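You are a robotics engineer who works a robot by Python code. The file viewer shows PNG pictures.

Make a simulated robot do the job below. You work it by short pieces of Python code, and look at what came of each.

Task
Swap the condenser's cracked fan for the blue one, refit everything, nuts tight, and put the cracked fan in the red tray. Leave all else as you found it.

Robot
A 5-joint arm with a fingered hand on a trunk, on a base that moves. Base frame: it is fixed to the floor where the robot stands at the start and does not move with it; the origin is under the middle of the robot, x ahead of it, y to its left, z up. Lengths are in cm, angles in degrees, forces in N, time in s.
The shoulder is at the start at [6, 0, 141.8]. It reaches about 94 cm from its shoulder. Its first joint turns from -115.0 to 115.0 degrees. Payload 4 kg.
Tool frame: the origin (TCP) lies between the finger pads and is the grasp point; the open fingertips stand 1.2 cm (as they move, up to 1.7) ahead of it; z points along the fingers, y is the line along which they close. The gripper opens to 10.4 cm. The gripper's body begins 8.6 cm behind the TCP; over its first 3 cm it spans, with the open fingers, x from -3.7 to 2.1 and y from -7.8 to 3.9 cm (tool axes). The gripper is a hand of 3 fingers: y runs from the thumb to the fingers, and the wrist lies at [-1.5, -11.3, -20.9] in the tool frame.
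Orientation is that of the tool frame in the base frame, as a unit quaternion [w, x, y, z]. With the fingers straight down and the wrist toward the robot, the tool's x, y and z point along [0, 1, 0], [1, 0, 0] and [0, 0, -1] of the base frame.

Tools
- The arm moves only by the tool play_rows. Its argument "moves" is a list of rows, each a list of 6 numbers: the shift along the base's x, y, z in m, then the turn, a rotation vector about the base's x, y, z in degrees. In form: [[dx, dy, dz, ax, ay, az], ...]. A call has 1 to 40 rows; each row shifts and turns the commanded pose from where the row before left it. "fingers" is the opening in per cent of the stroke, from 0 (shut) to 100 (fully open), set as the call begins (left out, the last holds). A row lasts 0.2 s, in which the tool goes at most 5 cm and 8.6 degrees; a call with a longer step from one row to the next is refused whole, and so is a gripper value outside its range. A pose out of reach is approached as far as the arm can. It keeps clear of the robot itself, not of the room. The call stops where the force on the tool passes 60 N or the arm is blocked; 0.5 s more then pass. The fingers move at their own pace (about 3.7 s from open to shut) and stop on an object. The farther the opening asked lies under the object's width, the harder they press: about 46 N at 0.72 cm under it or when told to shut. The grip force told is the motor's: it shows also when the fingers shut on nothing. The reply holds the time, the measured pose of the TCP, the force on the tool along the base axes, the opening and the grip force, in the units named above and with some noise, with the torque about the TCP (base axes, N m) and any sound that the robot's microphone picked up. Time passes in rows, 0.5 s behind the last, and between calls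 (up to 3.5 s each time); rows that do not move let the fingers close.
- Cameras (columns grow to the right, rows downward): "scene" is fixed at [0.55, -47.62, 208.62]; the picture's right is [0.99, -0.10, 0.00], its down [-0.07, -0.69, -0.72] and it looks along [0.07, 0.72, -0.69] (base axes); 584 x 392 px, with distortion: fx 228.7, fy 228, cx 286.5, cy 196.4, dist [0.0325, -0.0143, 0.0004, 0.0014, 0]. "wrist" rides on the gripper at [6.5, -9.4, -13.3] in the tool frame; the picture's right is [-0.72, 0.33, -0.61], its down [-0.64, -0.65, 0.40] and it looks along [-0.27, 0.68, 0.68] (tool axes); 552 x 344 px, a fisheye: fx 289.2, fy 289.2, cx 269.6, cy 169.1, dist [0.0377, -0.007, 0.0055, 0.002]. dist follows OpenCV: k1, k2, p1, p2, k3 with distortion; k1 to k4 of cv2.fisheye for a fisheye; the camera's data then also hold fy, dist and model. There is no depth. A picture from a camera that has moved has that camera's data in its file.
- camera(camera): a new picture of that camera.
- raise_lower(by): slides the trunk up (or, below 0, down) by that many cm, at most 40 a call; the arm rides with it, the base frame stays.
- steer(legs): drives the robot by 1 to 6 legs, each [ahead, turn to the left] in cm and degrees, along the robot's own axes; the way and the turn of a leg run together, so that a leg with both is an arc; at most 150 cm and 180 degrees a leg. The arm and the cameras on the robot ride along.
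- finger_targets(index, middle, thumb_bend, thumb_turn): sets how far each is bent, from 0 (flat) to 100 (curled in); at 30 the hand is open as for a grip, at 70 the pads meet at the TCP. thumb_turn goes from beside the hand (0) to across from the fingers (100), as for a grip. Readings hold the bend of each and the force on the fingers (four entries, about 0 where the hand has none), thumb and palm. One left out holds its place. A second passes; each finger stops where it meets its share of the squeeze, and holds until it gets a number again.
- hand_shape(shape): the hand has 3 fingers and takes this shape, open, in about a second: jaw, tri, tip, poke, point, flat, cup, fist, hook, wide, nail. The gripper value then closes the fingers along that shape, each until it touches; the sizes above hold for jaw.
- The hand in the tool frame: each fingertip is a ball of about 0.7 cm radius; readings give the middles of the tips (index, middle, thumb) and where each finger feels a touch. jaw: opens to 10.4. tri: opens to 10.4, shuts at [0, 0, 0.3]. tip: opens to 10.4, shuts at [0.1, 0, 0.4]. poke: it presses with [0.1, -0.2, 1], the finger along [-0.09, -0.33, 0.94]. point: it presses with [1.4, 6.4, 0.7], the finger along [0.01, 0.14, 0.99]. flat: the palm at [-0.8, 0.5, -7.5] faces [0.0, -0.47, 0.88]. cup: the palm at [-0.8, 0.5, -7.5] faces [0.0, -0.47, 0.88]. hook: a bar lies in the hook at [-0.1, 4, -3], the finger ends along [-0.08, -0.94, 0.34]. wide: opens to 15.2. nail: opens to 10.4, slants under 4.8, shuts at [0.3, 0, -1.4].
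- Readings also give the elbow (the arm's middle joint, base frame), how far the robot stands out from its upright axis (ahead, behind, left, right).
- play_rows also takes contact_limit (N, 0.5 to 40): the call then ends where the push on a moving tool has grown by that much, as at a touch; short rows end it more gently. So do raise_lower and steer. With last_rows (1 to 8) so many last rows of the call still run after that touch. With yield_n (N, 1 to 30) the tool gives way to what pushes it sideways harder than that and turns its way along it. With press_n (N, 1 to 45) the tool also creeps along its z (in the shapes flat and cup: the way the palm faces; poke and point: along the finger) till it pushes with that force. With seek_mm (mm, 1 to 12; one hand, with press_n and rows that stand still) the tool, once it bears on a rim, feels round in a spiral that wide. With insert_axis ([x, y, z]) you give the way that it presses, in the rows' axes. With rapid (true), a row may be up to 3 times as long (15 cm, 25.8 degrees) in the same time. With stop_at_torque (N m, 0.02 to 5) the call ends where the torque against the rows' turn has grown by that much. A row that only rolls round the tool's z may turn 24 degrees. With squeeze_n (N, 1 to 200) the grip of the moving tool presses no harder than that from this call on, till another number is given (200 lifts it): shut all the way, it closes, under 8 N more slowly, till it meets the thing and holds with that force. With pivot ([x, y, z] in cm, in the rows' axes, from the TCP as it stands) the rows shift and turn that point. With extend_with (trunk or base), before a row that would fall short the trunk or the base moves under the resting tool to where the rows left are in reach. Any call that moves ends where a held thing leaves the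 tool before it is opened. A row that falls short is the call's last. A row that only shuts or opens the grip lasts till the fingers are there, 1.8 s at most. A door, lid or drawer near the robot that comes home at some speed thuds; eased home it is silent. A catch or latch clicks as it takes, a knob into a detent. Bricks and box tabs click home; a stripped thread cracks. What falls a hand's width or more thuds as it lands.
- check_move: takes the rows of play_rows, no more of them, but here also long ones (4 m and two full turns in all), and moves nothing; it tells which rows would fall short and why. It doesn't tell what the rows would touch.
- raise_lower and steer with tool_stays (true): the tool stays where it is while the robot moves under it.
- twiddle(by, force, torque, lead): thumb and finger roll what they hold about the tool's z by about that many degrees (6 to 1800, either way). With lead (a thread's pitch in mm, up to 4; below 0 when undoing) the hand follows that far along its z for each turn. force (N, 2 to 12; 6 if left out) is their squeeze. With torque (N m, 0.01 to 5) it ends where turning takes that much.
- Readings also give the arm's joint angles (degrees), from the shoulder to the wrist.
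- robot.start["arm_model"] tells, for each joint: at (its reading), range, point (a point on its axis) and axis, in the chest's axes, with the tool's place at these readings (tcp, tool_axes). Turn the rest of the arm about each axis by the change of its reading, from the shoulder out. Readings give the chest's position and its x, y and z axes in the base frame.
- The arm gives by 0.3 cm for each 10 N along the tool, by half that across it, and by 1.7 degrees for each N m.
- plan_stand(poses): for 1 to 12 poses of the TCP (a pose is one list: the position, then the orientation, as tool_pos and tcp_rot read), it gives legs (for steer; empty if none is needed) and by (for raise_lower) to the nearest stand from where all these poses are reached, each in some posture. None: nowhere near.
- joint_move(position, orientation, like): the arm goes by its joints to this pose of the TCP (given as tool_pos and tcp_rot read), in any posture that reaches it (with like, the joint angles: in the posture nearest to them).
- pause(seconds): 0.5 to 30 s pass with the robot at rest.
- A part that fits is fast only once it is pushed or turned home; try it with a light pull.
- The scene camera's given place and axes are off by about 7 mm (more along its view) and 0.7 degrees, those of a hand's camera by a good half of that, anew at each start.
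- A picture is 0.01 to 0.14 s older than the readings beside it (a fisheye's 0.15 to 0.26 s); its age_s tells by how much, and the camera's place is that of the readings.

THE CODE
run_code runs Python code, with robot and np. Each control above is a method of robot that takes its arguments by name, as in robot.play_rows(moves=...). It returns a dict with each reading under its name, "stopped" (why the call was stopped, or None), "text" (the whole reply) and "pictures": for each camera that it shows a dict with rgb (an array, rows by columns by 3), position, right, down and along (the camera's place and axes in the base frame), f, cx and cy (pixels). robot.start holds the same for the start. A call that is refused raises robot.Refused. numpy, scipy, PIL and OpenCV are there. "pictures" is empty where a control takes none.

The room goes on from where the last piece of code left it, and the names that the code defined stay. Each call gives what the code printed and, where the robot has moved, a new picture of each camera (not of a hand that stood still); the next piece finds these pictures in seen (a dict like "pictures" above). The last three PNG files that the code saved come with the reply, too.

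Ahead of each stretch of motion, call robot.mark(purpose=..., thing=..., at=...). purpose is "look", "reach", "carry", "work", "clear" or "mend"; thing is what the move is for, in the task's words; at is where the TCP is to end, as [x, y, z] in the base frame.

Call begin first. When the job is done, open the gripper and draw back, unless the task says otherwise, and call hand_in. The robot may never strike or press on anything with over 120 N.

Request:
begin()

```text
The code runs in /workdir/runs/start0.
t: 0.0
tool_pos: [30.95, -13.68, 95.53]
tcp_rot: [0.204, 0.857, 0.453, 0.136]
ft_force: [0.1, 0.2, 0.5]
wrist_torque: [0.01, 0.02, -0.02]
finger_gap: 10.37
grasp_force: 0.1
shape: jaw
bend: [30.0, 30.0, 30.0, 97.0]
finger forces: [0.0, 0.0, 0.0, 0.0, 0.0, 0.1]
fingertips: [[0.56, 5.81, 0.29], [-1.14, 5.93, 0.45], [0.03, -5.93, 0.17]]
joint angles: [32.2, 96.4, 0.0, 133.5, 0.0, -115.2, 3.1]
elbow: [34.28, -17.53, 134.08]
trunk travel left (down, up): [-93.1, 5.9]
robot x, y, heading: [-0.02, 0.27, 0.2]
stands out: [42.6, 28.6, 32.6, 32.6]
chest position: [0.04, -0.09, 141.65]
chest axes: [[1.0, 0.0, 0.0], [0.0, 1.0, 0.0], [0.0, 0.0, 1.0]]
at 0 s; pictures: scene, wrist
```

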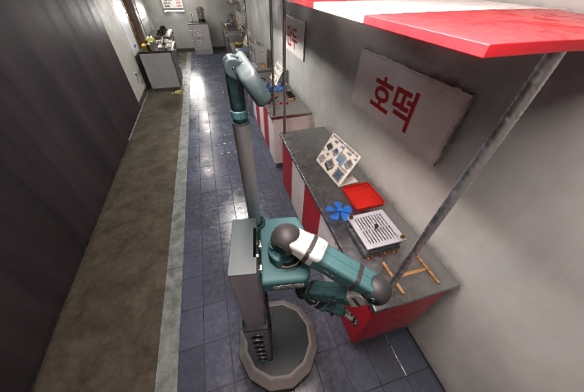

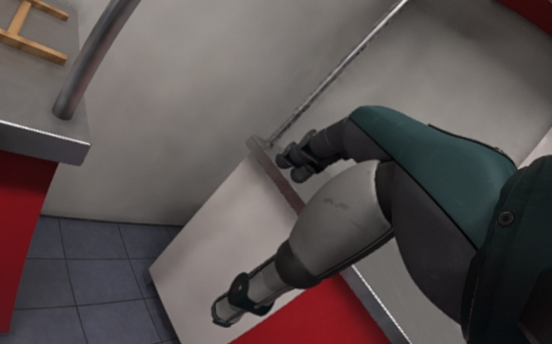

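```python
import numpy as np, cv2
from PIL import Image
s=robot.start
for k,v in s.items():
    if k not in('pictures','text'): print(k,v)
for k,p in s['pictures'].items():
    print(k,{a:b for a,b in p.items() if a!='rgb'})
im=s['pictures']['scene']['rgb']
def crop(im,x0,y0,x1,y1,sc,name):
    c=cv2.resize(im[y0:y1,x0:x1],None,fx=sc,fy=sc,interpolation=cv2.INTER_CUBIC)
    Image.fromarray(c).save(name)
crop(im,290,115,470,315,6,'a.png')
print([m for m in dir(robot) if not m.startswith('_')])
```

```text
stopped None
t 0.0
tool_pos [30.95, -13.68, 95.53]
tcp_rot [0.204, 0.857, 0.453, 0.136]
ft_force [0.1, 0.2, 0.5]
wrist_torque [0.01, 0.02, -0.02]
finger_gap 10.37
grasp_force 0.1
shape jaw
bend [30.0, 30.0, 30.0, 97.0]
finger forces [0.0, 0.0, 0.0, 0.0, 0.0, 0.1]
fingertips [[0.56, 5.81, 0.29], [-1.14, 5.93, 0.45], [0.03, -5.93, 0.17]]
joint angles [32.2, 96.4, 0.0, 133.5, 0.0, -115.2, 3.1]
elbow [34.28, -17.53, 134.08]
trunk travel left (down, up) [-93.1, 5.9]
robot x, y, heading [-0.02, 0.27, 0.2]
stands out [42.6, 28.6, 32.6, 32.6]
chest position [0.04, -0.09, 141.65]
chest axes [[1.0, 0.0, 0.0], [0.0, 1.0, 0.0], [0.0, 0.0, 1.0]]
arm_model {'at': [32.21, 96.44, 0.0, 133.5, 0.0, -115.17, 3.12], 'range': [[-112.0, 112.0], [-18.0, 155.0], [0.0, 0.0], [2.0, 147.0], [0.0, 0.0], [-115.0, 115.0], [-172.0, 172.0]], 'point': [[6.0, 0.0, -9.99], [6.0, 0.0, 0.01], [14.56, -5.4, -1.13], [34.17, -17.76, -7.51], [28.86, -14.41, -17.67], [13.25, -4.57, -33.19], [18.62, -7.96, -36.13]], 'axis': [[0.0, 0.0, -1.0], [0.5331, 0.8461, 0.0], [0.0, 0.0, 0.0], [0.5331, 0.8461, 0.0], [0.0, 0.0, 0.0], [0.5331, 0.8461, 0.0], [0.7682, -0.484, -0.4191]], 'slides': [False, False, False, False, False, False, False], 'tcp': [31.01, -13.75, -46.18], 'tool_axes': [[0.5516, 0.8326, 0.0495], [0.7218, -0.5063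, 0.4719], [0.4179, -0.2246, -0.8803]]}
scene {'position': array([  0.55, -47.62, 208.62]), 'right': array([ 0.9946, -0.104 ,  0.    ]), 'down': array([-0.0723, -0.6909, -0.7193]), 'along': array([ 0.0748,  0.7154, -0.6947]), 'f': 228.7, 'cx': 286.5, 'cy': 196.4, 'fy': 228.0, 'dist': array([ 0.0325, -0.0143,  0.0004,  0.0014,  0.    ]), 'model': 'radial', 'age_s': 0.124}
wrist {'position': array([ 22.36,  -0.5 , 102.96]), 'right': array([-0.4171, -0.6256,  0.6592]), 'down': array([-0.6566, -0.294 , -0.6945]), 'along': array([ 0.6284, -0.7226, -0.2882]), 'f': 289.2, 'cx': 269.6, 'cy': 169.1, 'fy': 289.2, 'dist': array([ 0.0377, -0.007 ,  0.0055,  0.002 ]), 'model': 'fisheye', 'age_s': 0.222}
['Refused', 'start']
at 0 s; pictures: a.png
```

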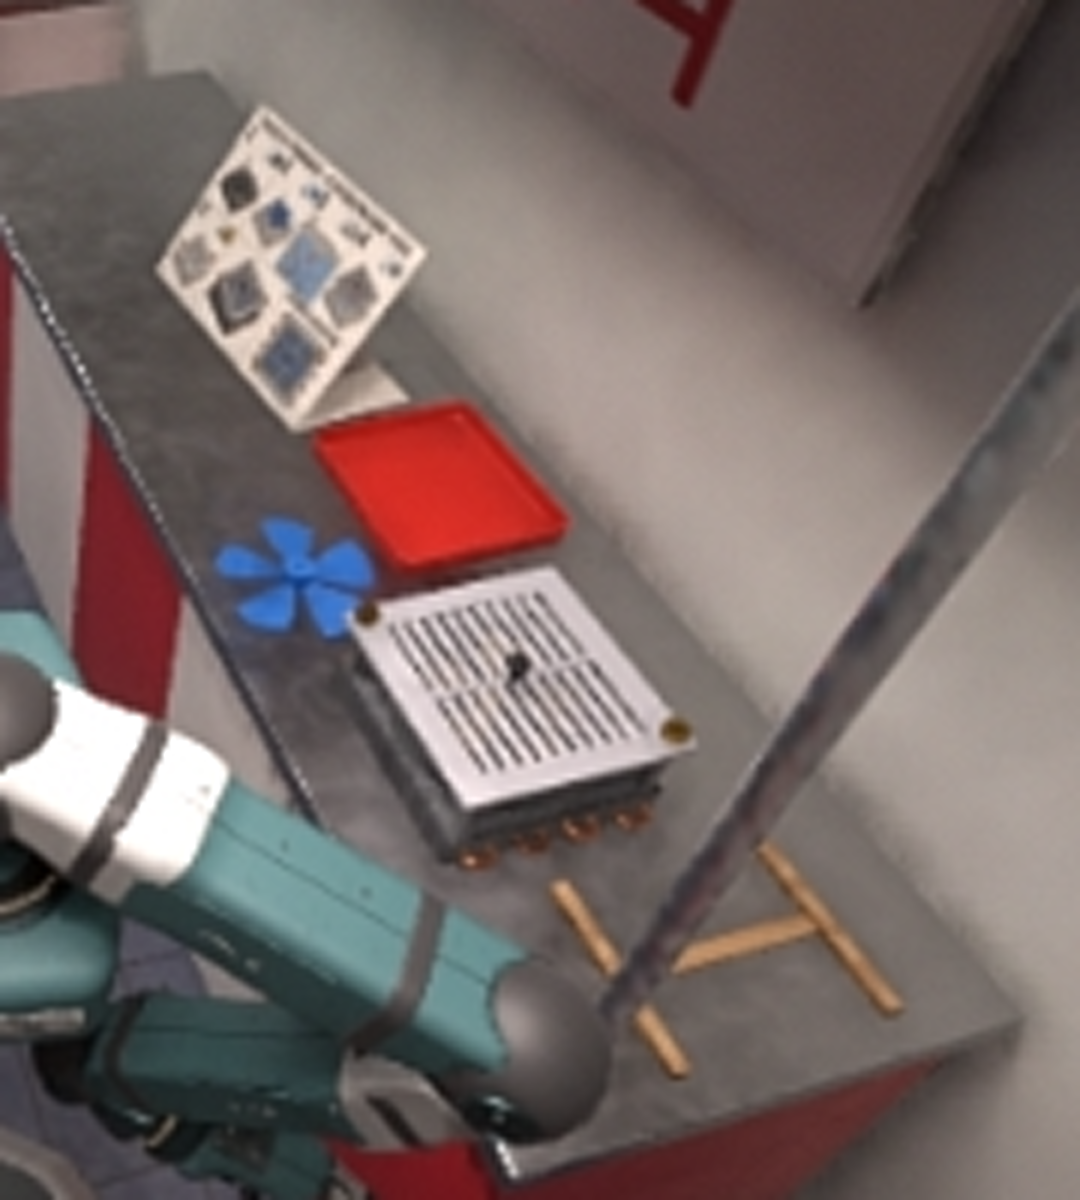

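```python
from scipy.spatial.transform import Rotation as Rot
def grab(cam,n=8):
    ps=[robot.camera(camera=cam)['pictures'][cam] for _ in range(n)]
    p=dict(ps[-1]); p['rgb']=np.clip(np.mean([q['rgb'].astype(float) for q in ps],0)+.5,0,255).astype(np.uint8)
    for k in('position','right','down','along'): p[k]=np.mean([q[k] for q in ps],0)
    return p
def KK(p): return np.array([[p['f'],0,p['cx']],[0,p['fy'],p['cy']],[0,0,1.]])
def RR(p): return np.array([p['right'],p['down'],p['along']])
def ray(p,uv):
    uv=np.array(uv,float).reshape(1,1,2)
    if p['model']=='fisheye': n=cv2.fisheye.undistortPoints(uv,KK(p),np.array(p['dist'],float))[0,0]
    else: n=cv2.undistortPoints(uv,KK(p),np.array(p['dist'],float))[0,0]
    d=RR(p).T@np.array([n[0],n[1],1]); return d/np.linalg.norm(d)
def onz(p,uv,z):
    d=ray(p,uv); o=np.array(p['position']); return o+d*(z-o[2])/d[2]
def proj(p,X):
    X=np.atleast_2d(np.array(X,float)); c=(X-p['position'])@RR(p).T
    if p['model']=='fisheye':
        r=np.hypot(c[:,0],c[:,1]); th=np.arctan2(r,c[:,2]); k=p['dist']
        td=th*(1+k[0]*th**2+k[1]*th**4+k[2]*th**6+k[3]*th**8); s_=td/np.maximum(r,1e-9)
        return np.stack([p['f']*c[:,0]*s_+p['cx'],p['fy']*c[:,1]*s_+p['cy']],1)
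    return cv2.projectPoints(c,np.zeros(3),np.zeros(3),KK(p),np.array(p['dist'],float))[0][:,0]
def tri(obs):
    A=np.zeros((3,3));b=np.zeros(3)
    for p,uv in obs:
        d=ray(p,uv);M=np.eye(3)-np.outer(d,d);A+=M;b+=M@p['position']
    X=np.linalg.solve(A,b)
    return X,[np.round(proj(p,X)[0]-uv,1) for p,uv in obs]
r=robot.camera(camera='scene'); print(r['text'])
S0=grab('scene',12); W0=grab('wrist',6)
print(robot.camera(camera='scene')['text'])
crop(S0['rgb'],305,125,375,195,14,'a.png')
crop(S0['rgb'],315,175,425,275,10,'b.png')
crop(W0['rgb'],0,0,180,200,5,'c.png')
```

```text
taken
taken
at 0 s; pictures: a.png, b.png, c.png
```

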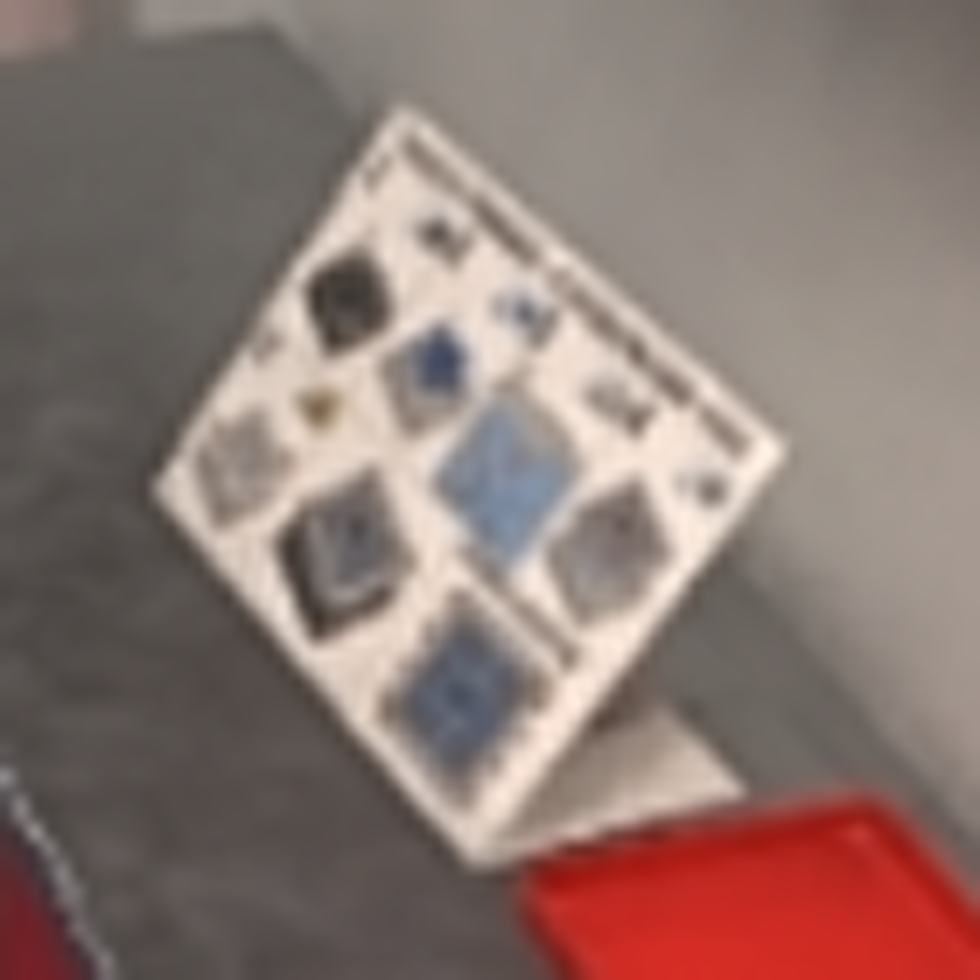

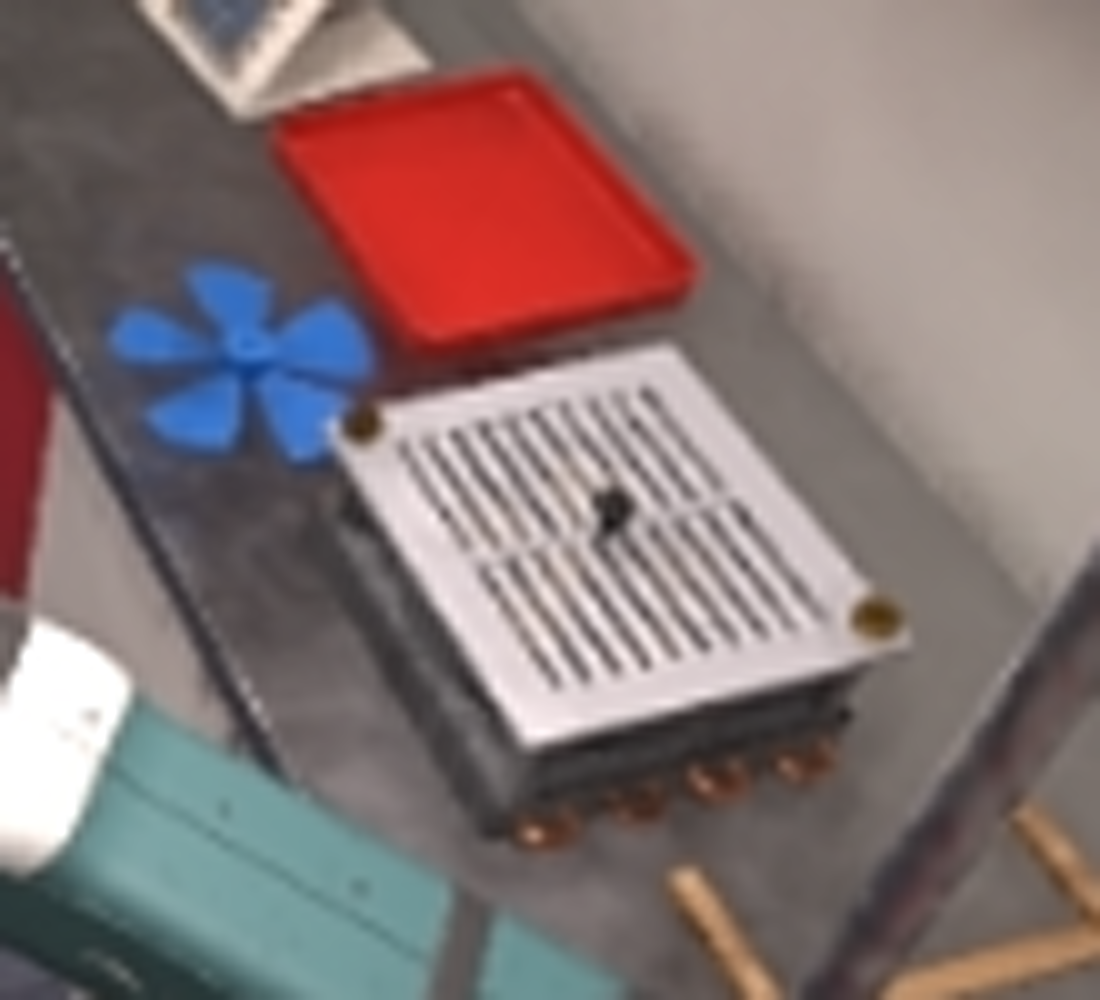

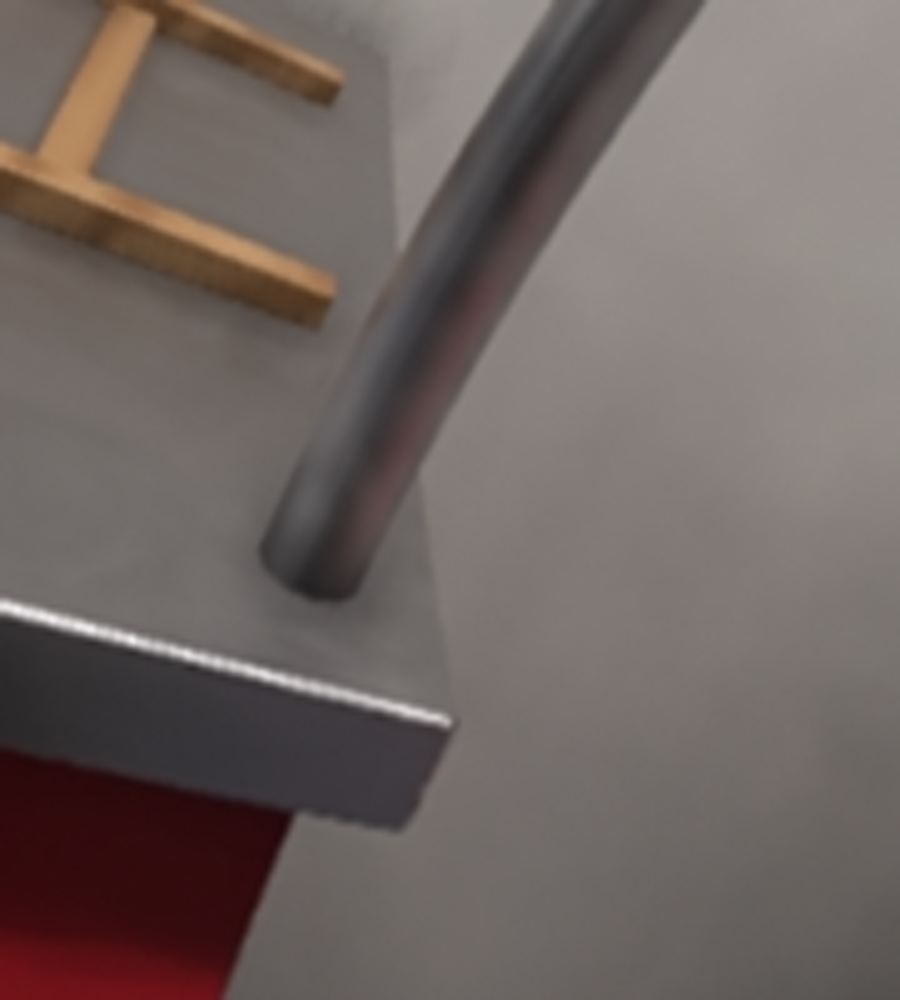

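```python
def cp(x0,y0,sc): return lambda u,v:(x0+(u+.5)/sc-.5,y0+(v+.5)/sc-.5)
a=cp(290,115,6); c=cp(0,0,5); b=cp(315,175,10)
for n,s_,w in[('corner',(515,1175),(452,722)),('H near',(682,1070),(330,282)),('H far',(895,1005),(340,76)),('farcorner',(1022,1018),(383,58))]:
    print(n,tri([(S0,a(*s_)),(W0,c(*w))]))
```

```text
corner (array([50.74429293, -7.74850077, 83.2937111 ]), [array([-0.,  0.]), array([-0.1, -0.1])])
H near (array([68.38568062, -1.23643929, 84.58371953]), [array([0. , 0.6]), array([-0.9, -1.4])])
H far (array([90.83929928,  2.56781523, 84.26944959]), [array([0.2, 1. ]), array([-1.2, -1.8])])
farcorner (array([103.05351707,   1.24882293,  82.63858972]), [array([0.1, 0.4]), array([-0.4, -0.6])])
at 0 s; pictures: none, as the robot has not moved
```

```python
np.set_printoptions(precision=2,suppress=True,linewidth=150)
ZT=83.2
for n,uv,z in[('blue hub',b(250,342),86),('nutA',b(363,423),95),('nutB',b(877,617),95),('knob',b(612,503),98),
 ('g1',b(322,425),94),('g2',b(670,342),94),('g3',b(912,642),94),('g4',b(530,745),94),('base corner',b(490,838),ZT),
 ('t1',b(270,130),85),('t2',b(525,68),85),('t3',b(700,265),85),('t4',b(420,340),85),
 ('card1',a(157,268),ZT),('card2',a(292,430),ZT),('edge1',a(0,215),ZT),('edge2',a(300,800),ZT),('H1',a(560,885),84.5),('H2',a(765,848),84.5),('back',a(205,70),ZT)]:
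    print(n,onz(S0,uv,z))
print('pole',onz(W0,c(312,560),ZT))
def topview(p,x0,x1,y0,y1,z,sc,name=None,grid=5):
    # picture: up = +x, left = +y
    xs=np.arange(x1,x0,-1/sc); ys=np.arange(y1,y0,-1/sc)
    X,Y=np.meshgrid(xs,ys,indexing='ij'); P=np.stack([X.ravel(),Y.ravel(),np.full(X.size,z)],1)
    uv=proj(p,P).reshape(X.shape+(2,)).astype(np.float32)
    o=cv2.remap(p['rgb'],uv[...,0],uv[...,1],cv2.INTER_CUBIC)
    if grid:
        o2=o.copy()
        for x in np.arange(np.ceil(x0/grid)*grid,x1,grid):
            r_=int(round((x1-x)*sc)); cv2.line(o2,(0,r_),(o.shape[1],r_),(0,255,0),1)
        for y in np.arange(np.ceil(y0/grid)*grid,y1,grid):
            r_=int(round((y1-y)*sc)); cv2.line(o2,(r_,0),(r_,o.shape[0]),(0,255,0),1)
        o=cv2.addWeighted(o,.75,o2,.25,0)
        for x in np.arange(np.ceil(x0/grid)*grid,x1,grid): cv2.putText(o,'%g'%x,(2,int((x1-x)*sc)-2),0,.4,(255,255,0))
        for y in np.arange(np.ceil(y0/grid)*grid,y1,grid): cv2.putText(o,'%g'%y,(int((y1-y)*sc)+2,12),0,.4,(255,255,0))
    if name: Image.fromarray(o).save(name)
    return o
topview(S0,20,110,-15,110,ZT,8,'a.png',10)
AM=s['arm_model']
def fk(q,chest=None,head=0):
    R=np.eye(3);t=np.zeros(3);pts=[]
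    for i in range(7):
        ax=np.array(AM['axis'][i]);p0=np.array(AM['point'][i]);pts.append(R@p0+t)
        if np.linalg.norm(ax)<.5: continue
        Ri=Rot.from_rotvec(ax/np.linalg.norm(ax)*np.radians(q[i]-AM['at'][i])).as_matrix()
        t=R@(p0-Ri@p0)+t;R=R@Ri
    return R@np.array(AM['tcp'])+t,R@np.array(AM['tool_axes']).T,np.array(pts)
print(fk([0,90,0,0,0,0,0]))
```

```text
blue hub [50.86 61.71 86.  ]
nutA [52.51 45.87 95.  ]
nutB [78.3 27.8 95. ]
knob [64.25 35.56 98.  ]
g1 [50.25 46.8  94.  ]
g2 [75.79 51.68 94.  ]
g3 [80.19 26.51 94.  ]
g4 [54.97 21.75 94.  ]
base corner [55.29 22.12 83.2 ]
t1 [59.19 85.34 85.  ]
t2 [82.27 90.7  85.  ]
t3 [87.12 66.93 85.  ]
t4 [63.69 61.52 85.  ]
card1 [ 46.91 129.23  83.2 ]
card2 [57.79 89.13 83.2 ]
edge1 [ 23.98 147.01  83.2 ]
edge2 [42.77 30.85 83.2 ]
H1 [65.29 17.85 84.5 ]
H2 [87.52 19.89 84.5 ]
back [ 68.83 193.14  83.2 ]
pole [55.1  -3.69 83.2 ]
(array([98.92,  1.5 , -3.53]), array([[ 0. ,  0.6,  0.8],
       [ 1. , -0. , -0. ],
       [ 0. ,  0.8, -0.6]]), array([[ 6.  ,  0.  , -9.99],
       [ 6.  ,  0.  ,  0.01],
       [16.18, -0.01,  0.01],
       [39.93, -0.01, -3.73],
       [51.28, -0.01,  0.01],
       [75.39, -0.01,  0.01],
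       [82.39, -0.01,  0.  ]]))
at 0 s; pictures: a.png
```

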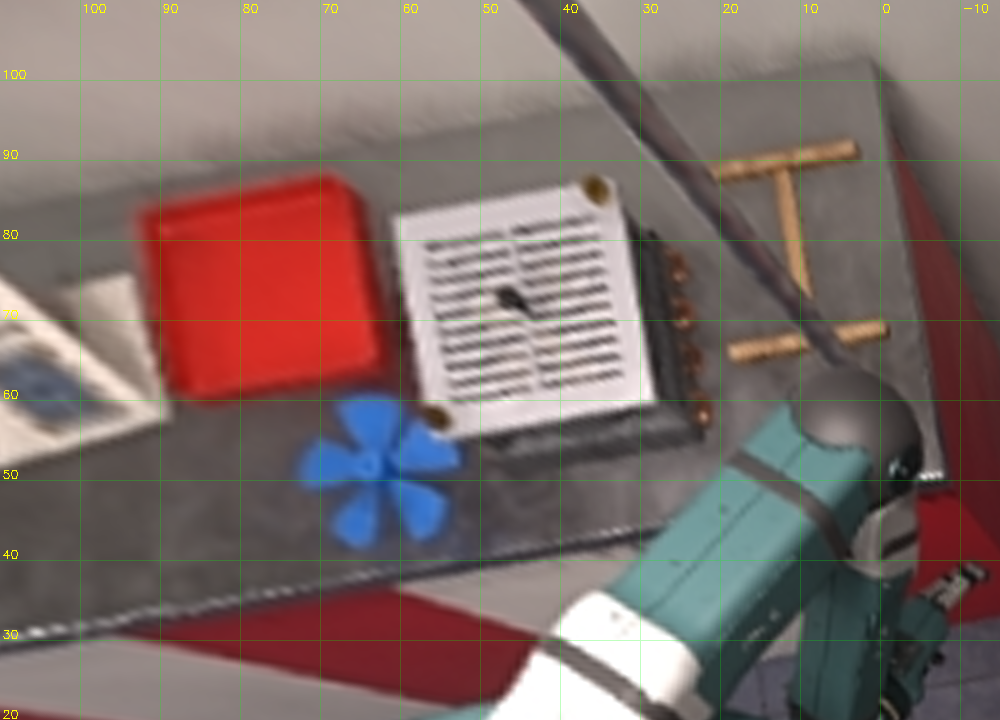

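```python
from scipy.optimize import least_squares
B1=onz(S0,a(157,268),ZT+.3);B2=onz(S0,a(292,430),ZT+.3);e=(B1-B2)/np.linalg.norm(B1-B2)
def onplane(p,uv,P,n):
    d=ray(p,uv);o=np.array(p['position']);return o+d*((P-o)@n)/(d@n)
T1=onplane(S0,a(262,105),B1,e);T2=onplane(S0,a(428,250),B2,e)
print(B1,B2,T1,T2,np.linalg.norm(B1-B2),np.linalg.norm(T1-B1),np.linalg.norm(T2-B2))
CARD=np.array([T1,T2,B2,B1])
im=cv2.resize(S0['rgb'],None,fx=3,fy=3,interpolation=cv2.INTER_CUBIC)
for rr,z in[(28.6,10),(32.6,10)]:
    P=[[rr*np.cos(t),rr*np.sin(t),z] for t in np.linspace(0,6.283,40)]
    cv2.polylines(im,[((proj(S0,P)+.5)*3).astype(np.int32)],True,(0,255,0),1)
Image.fromarray(im[100:,550:1450]).save('a.png')
print(onz(S0,(355,343),0))
_,R0,_p=fk([0,90,0,0,0,0,0]); R0=Rot.from_matrix(R0).as_matrix(); print(R0, np.degrees(np.arctan2(R0[0,2],-R0[2,2])))
def Rdown(az):
    c_,s_=np.cos(np.radians(az)),np.sin(np.radians(az))
    return np.array([[-s_,c_,0],[c_,s_,0],[0,0,-1.]]).T
def quat(R): q=Rot.from_matrix(R).as_quat(); return [q[3],q[0],q[1],q[2]]
def mat(q): return Rot.from_quat([q[1],q[2],q[3],q[0]]).as_matrix()
sh=np.array([14.5,25.4])
poses=[]
for P in[(65.3,36.6,98),(52.5,45.9,95),(78.3,27.8,95),(51,62,86),(72,75,87),(78,10,90)]:
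    d=np.array(P[:2])-sh; az=np.degrees(np.arctan2(d[1],d[0])-np.arcsin(1.5/np.linalg.norm(d))); print(P,np.linalg.norm(d),az)
    poses.append(list(P)+quat(Rdown(az)))
print(robot.plan_stand(poses=poses)['text'])
```

```text
[ 46.79 128.8   83.5 ] [57.66 88.81 83.5 ] [ 60.9  132.63 108.68] [ 72.11  92.73 109.22] 41.44395782802197 29.112222235459736 29.75921454714629
[58.95 -2.9   0.  ]
[[ 0.   0.6  0.8]
 [ 1.  -0.  -0. ]
 [ 0.   0.8 -0.6]] 52.995948892557934
(65.3, 36.6, 98) 52.01999615532473 10.780878596739075
(52.5, 45.9, 95) 43.176961449365564 26.354794689224665
(78.3, 27.8, 95) 63.845125107560094 0.8080601134289341
(51, 62, 86) 51.6895540704309 43.41545718100053
(72, 75, 87) 75.9368816847255 39.64948946722205
(78, 10, 90) 65.34072237127471 -14.947590789911319
legs: None
by: None
at 0 s; pictures: scene, wrist, a.png
```

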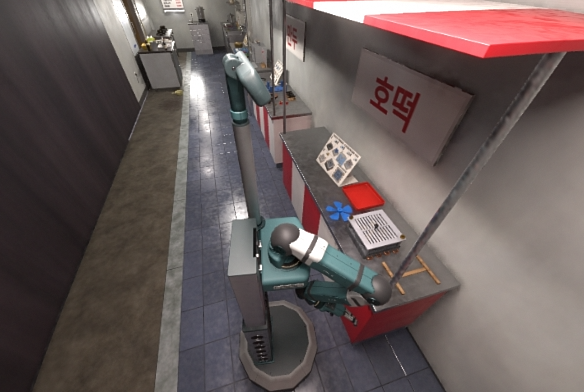

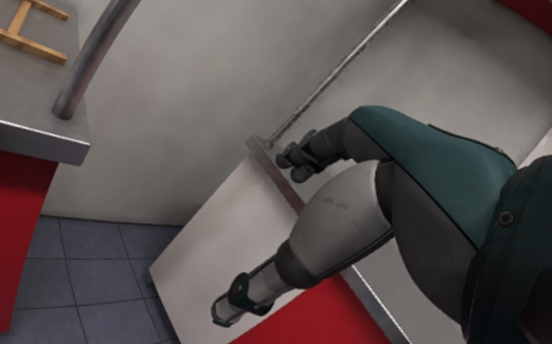

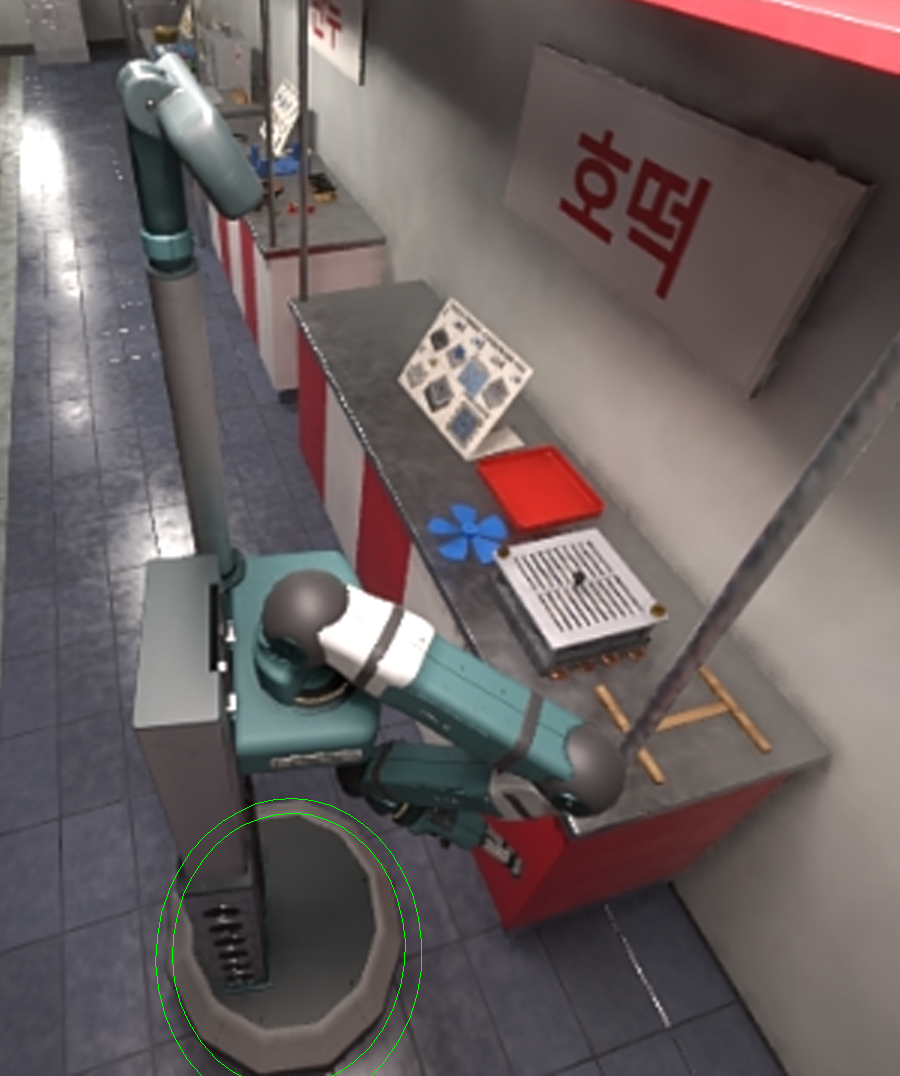

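```python
PD=52.996
WT=np.array([23.53,1.51,-3.54])
def Rapr(az,pitch=PD,roll=0): return Rot.from_euler('ZYX',[az,pitch,roll],degrees=True).as_matrix()@R0
SH=np.array([14.5,25.4]); SHZ=126.
def pose_at(P,pitch=PD,roll=0,sh=None):
    sh=SH if sh is None else sh
    off=Rot.from_euler('ZYX',[0,pitch,roll],degrees=True).apply(WT)
    d=np.array(P[:2])-sh; az=np.degrees(np.arctan2(d[1],d[0])-np.arcsin(off[1]/np.linalg.norm(d)))
    return Rapr(az,pitch,roll),az
def apr(R): return Rot.from_matrix(R@R0.T).as_euler('ZYX',degrees=True)
CP=np.array([6.5,-9.4,-13.3]); _R=mat(s['tcp_rot']); CR=RR(W0)@_R; print(CR, _R.T@(W0['position']-s['tool_pos']))
def camat(P,R):
    p=dict(W0); p['position']=np.array(P)+R@CP; M=CR@R.T; p['right'],p['down'],p['along']=M; return p
def ik(P,pitch=PD,roll=0,shz=None,head=60):
    shz=SHZ if shz is None else shz
    R,az=pose_at(P,pitch,roll); w=np.array(P)-R@R0.T@WT
    r=np.linalg.norm(w[:2]-SH); h=w[2]-shz; L1=np.hypot(33.93,3.74);L2=np.hypot(35.46,3.74);D=np.hypot(r,h)
    if D>L1+L2: return None
    a1=np.degrees(np.arctan2(3.74,33.93));a2=np.degrees(np.arctan2(3.74,35.46))
    el=180-np.degrees(np.arccos((L1**2+L2**2-D*D)/(2*L1*L2)))
    up=np.degrees(np.arctan2(h,r)+np.arccos((L1**2+D*D-L2**2)/(2*L1*D)))
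    q2=90-up-a1;q4=el+a1+a2;q6=90+pitch-q2-q4
    return np.array([head-az,q2,0,q4,0,q6,roll])
for P in[(65.3,36.6,98),(52.5,45.9,95),(52.5,45.9,110),(78.3,27.8,95),(51,62,86),(72,75,87),(78,10,87),(49,30,84),(58,12,84)]: print(P,ik(P))
print(apr(mat(s['tcp_rot'])))
for P,pi,ro in[((52,82,116),15,0),((55,80,116),15,0),((55,85,116),20,0),((50,85,116),20,0),((55,85,116),25,40),((53,88,114),25,30),((52,90,114),25,40)]:
    R,az=pose_at(P,pi,ro); c_=camat(P,R); print(P,pi,ro,c_['position'],proj(c_,CARD).round().tolist(),ik(P,pi,ro))
print('awning',onplane(S0,(555,55),np.array([55,-3.7,0]),np.array([1,1,0])))
```

```text
[[-0.72  0.33 -0.61]
 [-0.64 -0.65  0.4 ]
 [-0.27  0.68  0.68]] [  6.58  -9.35 -13.11]
(65.3, 36.6, 98) [ 49.23  38.12   0.   119.84   0.   -14.96   0.  ]
(52.5, 45.9, 95) [ 33.66  37.53   0.   135.23   0.   -29.77   0.  ]
(52.5, 45.9, 110) [ 33.66   9.96   0.   137.42   0.    -4.38   0.  ]
(78.3, 27.8, 95) [59.2  53.5   0.   92.37  0.   -2.87  0.  ]
(51, 62, 86) [ 16.6   57.25   0.   112.87   0.   -27.12   0.  ]
(72, 75, 87) [20.36 82.93  0.   44.43  0.   15.64  0.  ]
(78, 10, 87) [74.96 65.99  0.   83.    0.   -6.    0.  ]
(49, 30, 84) [ 54.89  60.03   0.   138.67   0.   -55.7    0.  ]
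(58, 12, 84) [ 79.02  58.7    0.   122.14   0.   -37.84   0.  ]
[-32.3   24.7    3.04]
(52, 82, 116) 15 0 [ 37.76  72.91 120.69] [[146.0, 87.0], [270.0, 237.0], [97.0, 355.0], [29.0, 157.0]] [  4.8   34.19   0.   109.73   0.   -38.92   0.  ]
(55, 80, 116) 15 0 [ 40.3   71.67 120.69] [[124.0, 69.0], [245.0, 216.0], [71.0, 340.0], [7.0, 142.0]] [  7.84  34.29   0.   109.54   0.   -38.83   0.  ]
(55, 85, 116) 20 0 [ 40.94  76.44 122.04] [[147.0, 69.0], [276.0, 238.0], [90.0, 358.0], [26.0, 145.0]] [  5.4   38.14   0.    98.05   0.   -26.19   0.  ]
(50, 85, 116) 20 0 [ 36.47  75.62 122.04] [[176.0, 89.0], [301.0, 250.0], [125.0, 359.0], [59.0, 158.0]] [  2.03  34.77   0.   104.36   0.   -29.12   0.  ]
(55, 85, 116) 25 40 [ 43.57  77.55 127.01] [[88.0, 115.0], [294.0, 179.0], [227.0, 369.0], [55.0, 253.0]] [  6.93  38.3    0.    97.45   0.   -20.75  40.  ]
(53, 88, 114) 25 30 [ 41.16  80.07 124.22] [[127.0, 89.0], [332.0, 191.0], [221.0, 375.0], [61.0, 221.0]] [  3.99  42.1    0.    93.31   0.   -20.41  30.  ]
(52, 90, 114) 25 40 [ 41.14  81.74 125.01] [[127.0, 106.0], [353.0, 178.0], [269.0, 374.0], [85.0, 248.0]] [  2.77  43.91   0.    90.88   0.   -19.79  40.  ]
awning [ 55.07  -3.77 197.61]
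at 0 s; pictures: none, as the robot has not moved
```

```python
def show(r,keys=('stopped','t','tool_pos','ft_force','wrist_torque','finger_gap','grasp_force')):
    global LAST
    LAST=r; print(r['text'])
robot.mark(purpose='reach',thing='condenser',at=[38.8,40.2,95.5])
r=robot.steer(legs=[[0,60.3],[23.3,0]]); show(r)
```

```text
t: 4.5
tool_pos: [38.51, 40.56, 95.55]
tcp_rot: [0.107, 0.511, 0.824, 0.22]
ft_force: [-0.2, -0.8, 0.0]
wrist_torque: [0.02, -0.02, -0.01]
finger_gap: 10.39
grasp_force: 0.0
shape: jaw
bend: [30.0, 30.0, 30.0, 97.0]
finger forces: [0.0, 0.1, 0.0, 0.0, 0.1, 0.0]
fingertips: [[0.56, 5.81, 0.29], [-1.14, 5.93, 0.45], [0.03, -5.93, 0.17]]
joint angles: [32.2, 96.4, 0.0, 133.5, 0.0, -115.2, 3.1]
elbow: [43.53, 41.51, 134.23]
trunk travel left (down, up): [-93.1, 5.9]
robot x, y, heading: [11.25, 20.27, 60.8]
stands out: [42.4, 28.6, 32.6, 32.6]
chest position: [11.32, 20.17, 141.74]
chest axes: [[0.4897, 0.8719, 0.0013], [-0.8719, 0.4897, 0.0], [-0.0006, -0.0011, 1.0]]
at 5 s; pictures: scene, wrist
```

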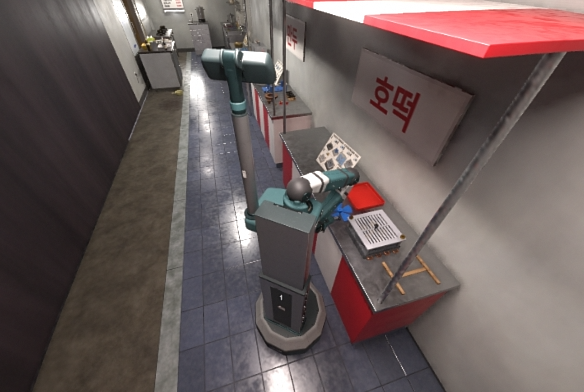

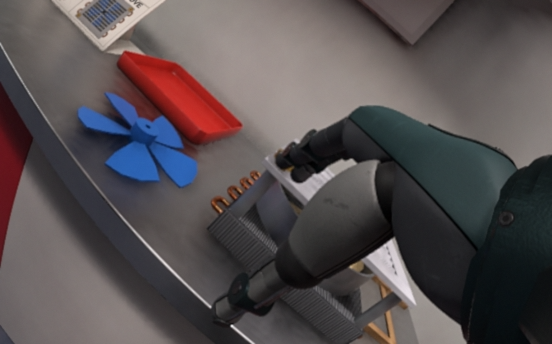

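```python
W1=grab('wrist',8)
crop(W1['rgb'],60,70,220,200,7,'a.png')
crop(W1['rgb'],190,130,430,344,5,'b.png')
crop(W1['rgb'],40,0,180,70,7,'c.png')
SH=np.array(r['chest position'][:2])+6*np.array(r['chest axes'][0][:2]); print(SH)
for P,pi,ro in[((50,86,113),27,35),((50,86,111),27,35),((50,87,112),30,35),((52,88,110),28,35)]:
    R,az=pose_at(P,pi,ro); c_=camat(P,R); print(P,pi,ro,c_['position'],proj(c_,CARD).round().tolist(),ik(P,pi,ro,141.8))
```

```text
[14.26 25.4 ]
(50, 86, 113) 27 35 [ 38.87  78.19 124.08] [[135.0, 80.0], [337.0, 160.0], [244.0, 342.0], [80.0, 211.0]] [  3.19  59.78   0.    93.98   0.   -36.76  35.  ]
(50, 86, 111) 27 35 [ 38.87  78.19 122.08] [[136.0, 71.0], [342.0, 147.0], [246.0, 337.0], [79.0, 204.0]] [  3.19  62.68   0.    92.33   0.   -38.    35.  ]
(50, 87, 112) 30 35 [ 39.25  79.61 123.72] [[140.0, 65.0], [349.0, 151.0], [249.0, 335.0], [83.0, 199.0]] [  2.75  61.19   0.    90.23   0.   -31.42  35.  ]
(52, 88, 110) 28 35 [ 40.92  80.44 121.3 ] [[129.0, 64.0], [350.0, 147.0], [246.0, 348.0], [70.0, 205.0]] [  3.65  66.43   0.    84.29   0.   -32.71  35.  ]
at 5 s; pictures: a.png, b.png, c.png
```

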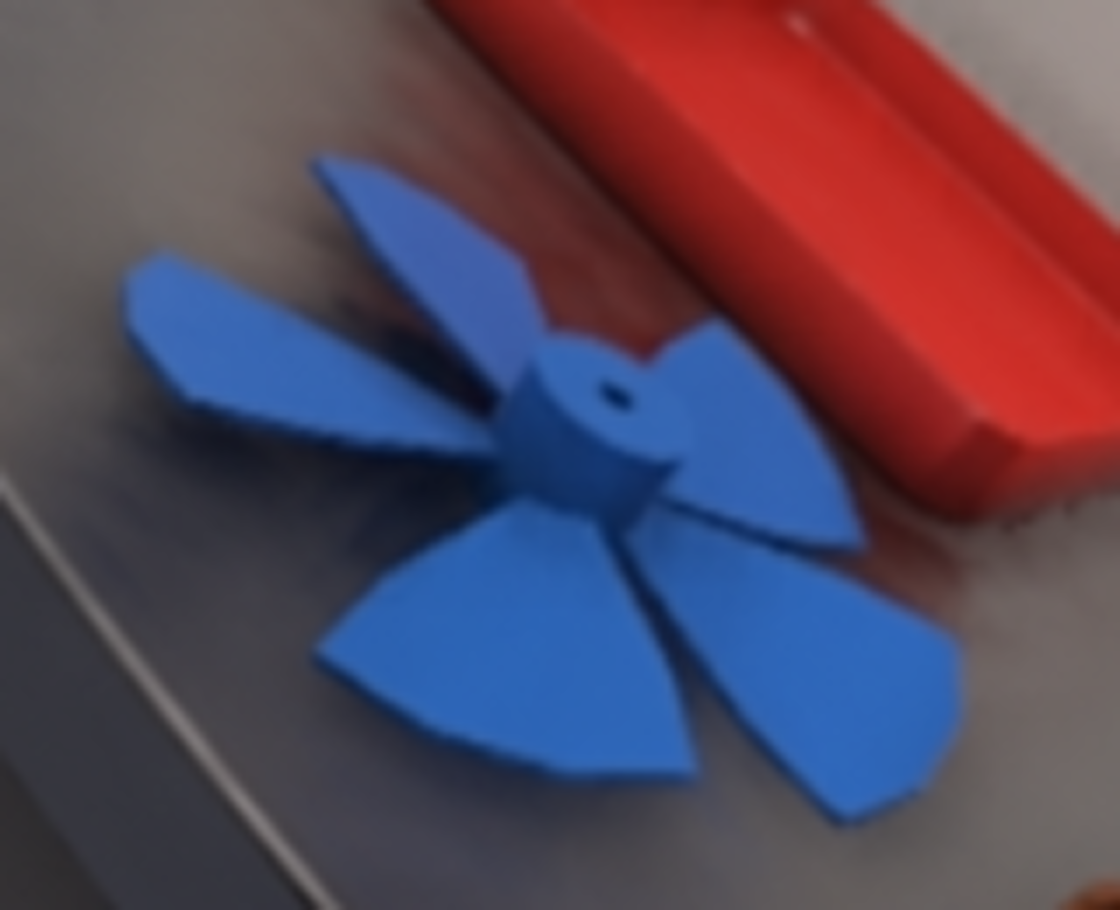

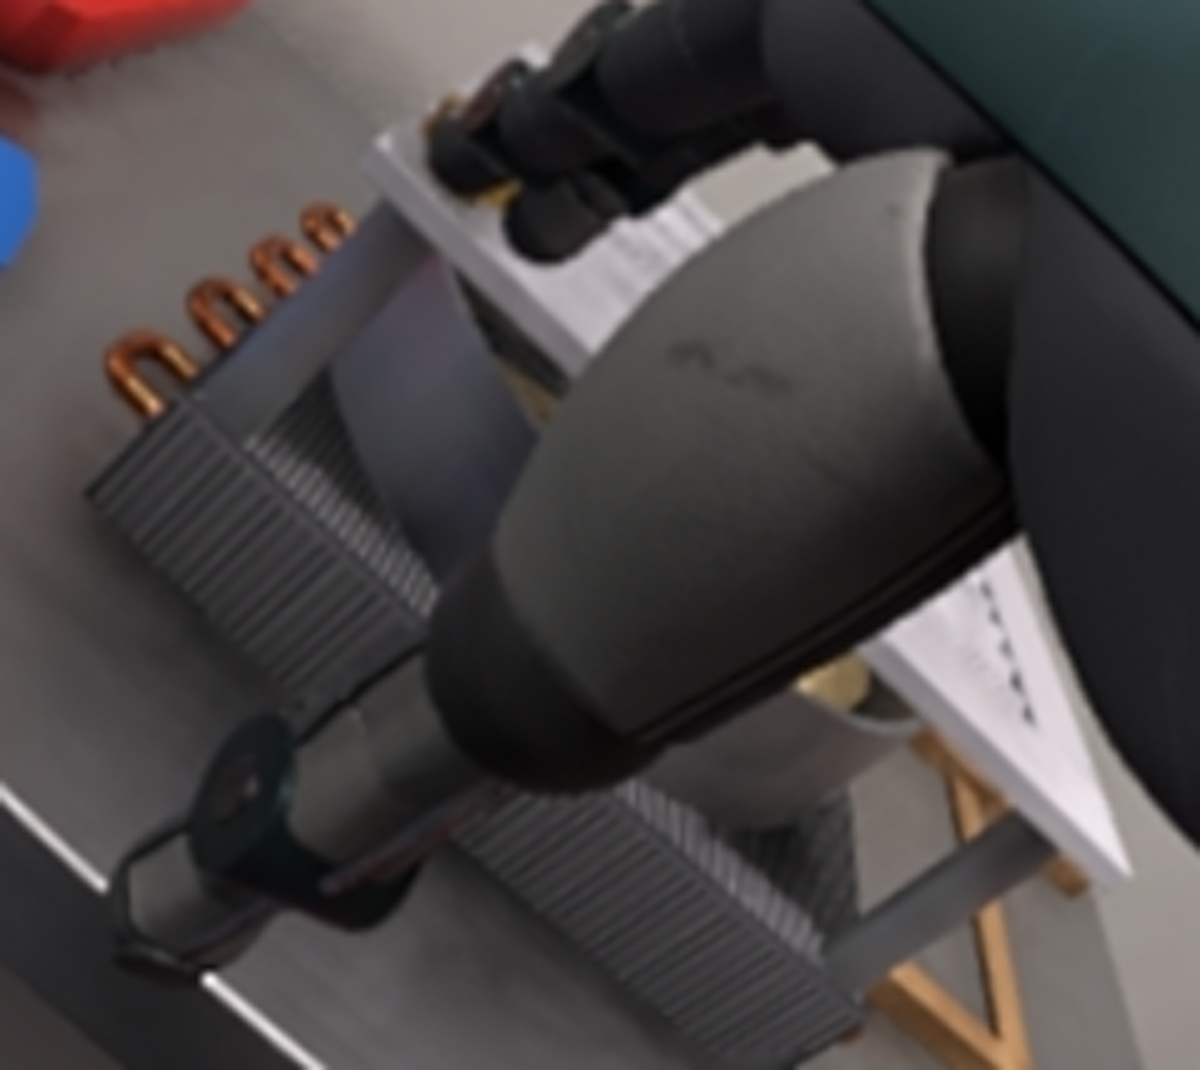

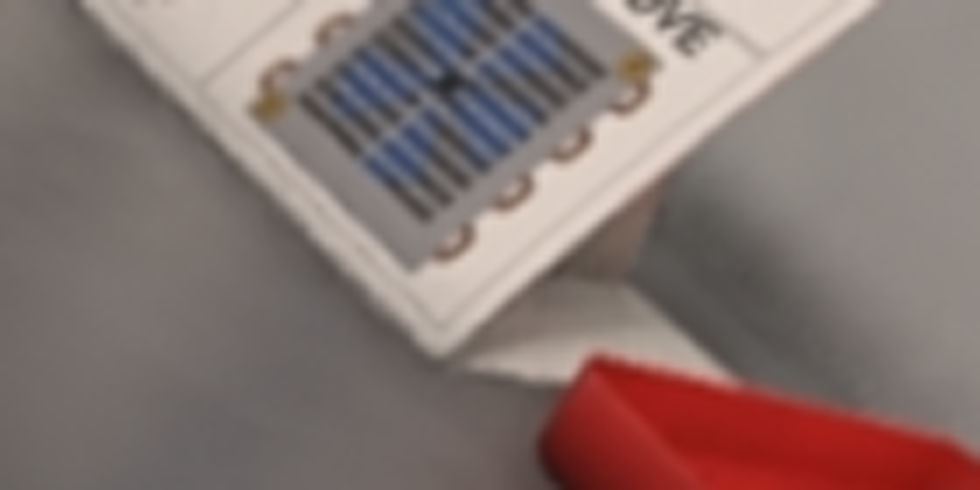

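```python
from scipy.interpolate import CubicSpline
def cur(): return np.array(LAST['tool_pos'],float),mat(LAST['tcp_rot'])
CMD=None
def mkrows(wps,step=3.5,dstep=6.5,blend=3.0,start=None,ease=True):
    """wps: [x,y,z,(pitch,roll)], corners rounded; every pose lies in the arm's 5-joint set"""
    P,R=start if start is not None else (CMD if CMD is not None else cur())
    e=apr(R); pts=[np.array(list(P)+[e[1],e[2]])]+[np.array(list(w)+([PD,0] if len(w)==3 else []),float) for w in wps]
    dense=[pts[0]]
    for i in range(1,len(pts)-1):
        l0=np.linalg.norm((pts[i]-pts[i-1])[:3]);l1=np.linalg.norm((pts[i+1]-pts[i])[:3]);bl=min(blend,l0*.5,l1*.5)
        A=pts[i]+(pts[i-1]-pts[i])*bl/max(l0,1e-6);B=pts[i]+(pts[i+1]-pts[i])*bl/max(l1,1e-6)
        for t in np.linspace(0,1,12): dense.append((1-t)**2*A+2*t*(1-t)*pts[i]+t*t*B)
    dense.append(pts[-1]);dense=np.array(dense)
    d=np.diff(dense,axis=0);cst=np.maximum(np.linalg.norm(d[:,:3],axis=1)/step,np.linalg.norm(d[:,3:],axis=1)/dstep)+1e-6
    S=np.r_[0,np.cumsum(cst)];n=max(1,int(np.ceil(S[-1])))
    while True:
        w=np.ones(n)
        if ease and n>=3: w=np.r_[.5,np.ones(n-1),.5]
        ss=np.cumsum(w)/w.sum()*S[-1];rows=[];Pp,Rp=P,R
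        for x in ss:
            v=np.array([np.interp(x,S,dense[:,k]) for k in range(5)]);Rn,_=pose_at(v[:3],v[3],v[4])
            rows.append(list((v[:3]-Pp)/100)+list(Rot.from_matrix(Rn@Rp.T).as_rotvec(degrees=True)));Pp,Rp=v[:3],Rn
        rows=np.array(rows)
        if np.linalg.norm(rows[:,3:],axis=1).max()<8.3: break
        n+=1
    return rows.tolist(),(Pp,Rp)
def brief(r):
    global LAST
    LAST=r
    skip=('elbow','trunk travel','robot x','stands out','chest','shape:','tcp_rot','pictures')
    print(' | '.join(l for l in r['text'].split('\n') if not l.startswith(skip)),'| apr',apr(mat(r['tcp_rot'])))
def go(wps,step=3.5,blend=3.0,still=0,**kw):
    global CMD
    rows,end=mkrows(wps,step=step,blend=blend)
    r=robot.play_rows(moves=rows+[[0]*6]*still,**kw);brief(r)
    CMD=end if r['stopped'] is None else None
    if CMD is not None: print('  err',np.array(r['tool_pos'])-end[0])
    return r
tg=[52,84,111,25,30]
R,az=pose_at(tg[:3],*tg[3:]);print(proj(camat(tg[:3],R),CARD))
wp=[[39,46,103,24.7,8],tg]
ck=robot.check_move(moves=mkrows(wp,blend=6)[0]);print(ck['text'])
```

```text
[[122.33  68.82]
 [317.49 152.95]
 [211.74 341.09]
 [ 56.34 197.58]]
every row is in reach
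fingertips at the last pose, as now bent (base frame): [[56.4, 87.3, 113.2], [57.5, 86.2, 112.4], [47.3, 81.5, 108.7]]
at 5 s; pictures: scene, wrist
```

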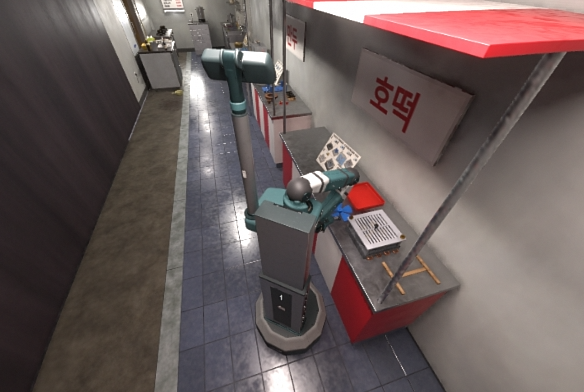

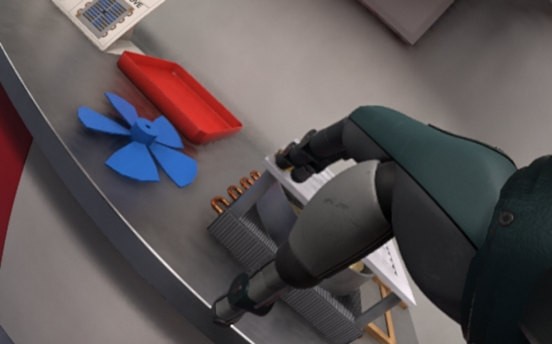

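```python
robot.mark(purpose='look',thing="condenser's assembly card",at=tg[:3])
go(wp,blend=6,step=4.5)
W2=grab('wrist',10)
def rectify(p,C,name,W=1260,H=890,m=.06):
    u,v=np.meshgrid(np.linspace(-m,1+m,W),np.linspace(-m,1+m,H))
    P=(1-v)[...,None]*((1-u)[...,None]*C[0]+u[...,None]*C[1])+v[...,None]*((1-u)[...,None]*C[3]+u[...,None]*C[2])
    uv=proj(p,P.reshape(-1,3)).reshape(H,W,2).astype(np.float32)
    o=cv2.remap(p['rgb'],uv[...,0],uv[...,1],cv2.INTER_LANCZOS4);Image.fromarray(o).save(name)
rectify(W2,CARD,'a.png')
```

```text
t: 7.7 | tool_pos: [51.96, 84.17, 111.0] | ft_force: [0.0, -0.5, -0.1] | wrist_torque: [0.02, 0.01, 0.01] | finger_gap: 10.39 | grasp_force: 0.0 | bend: [30.0, 30.0, 30.0, 97.0] | finger forces: [0.0, 0.0, 0.0, 0.0, 0.1, 0.0] | fingertips: [[0.56, 5.81, 0.29], [-1.14, 5.93, 0.45], [0.03, -5.93, 0.17]] | joint angles: [6.0, 62.4, 0.0, 94.3, 0.0, -41.7, 30.0] | joints allow a turn about the tool's z of: [0.0, 0.0] | apr [54.68 24.94 29.89]
  err [-0.04  0.17  0.  ]
at 8 s; pictures: scene, wrist, a.png
```

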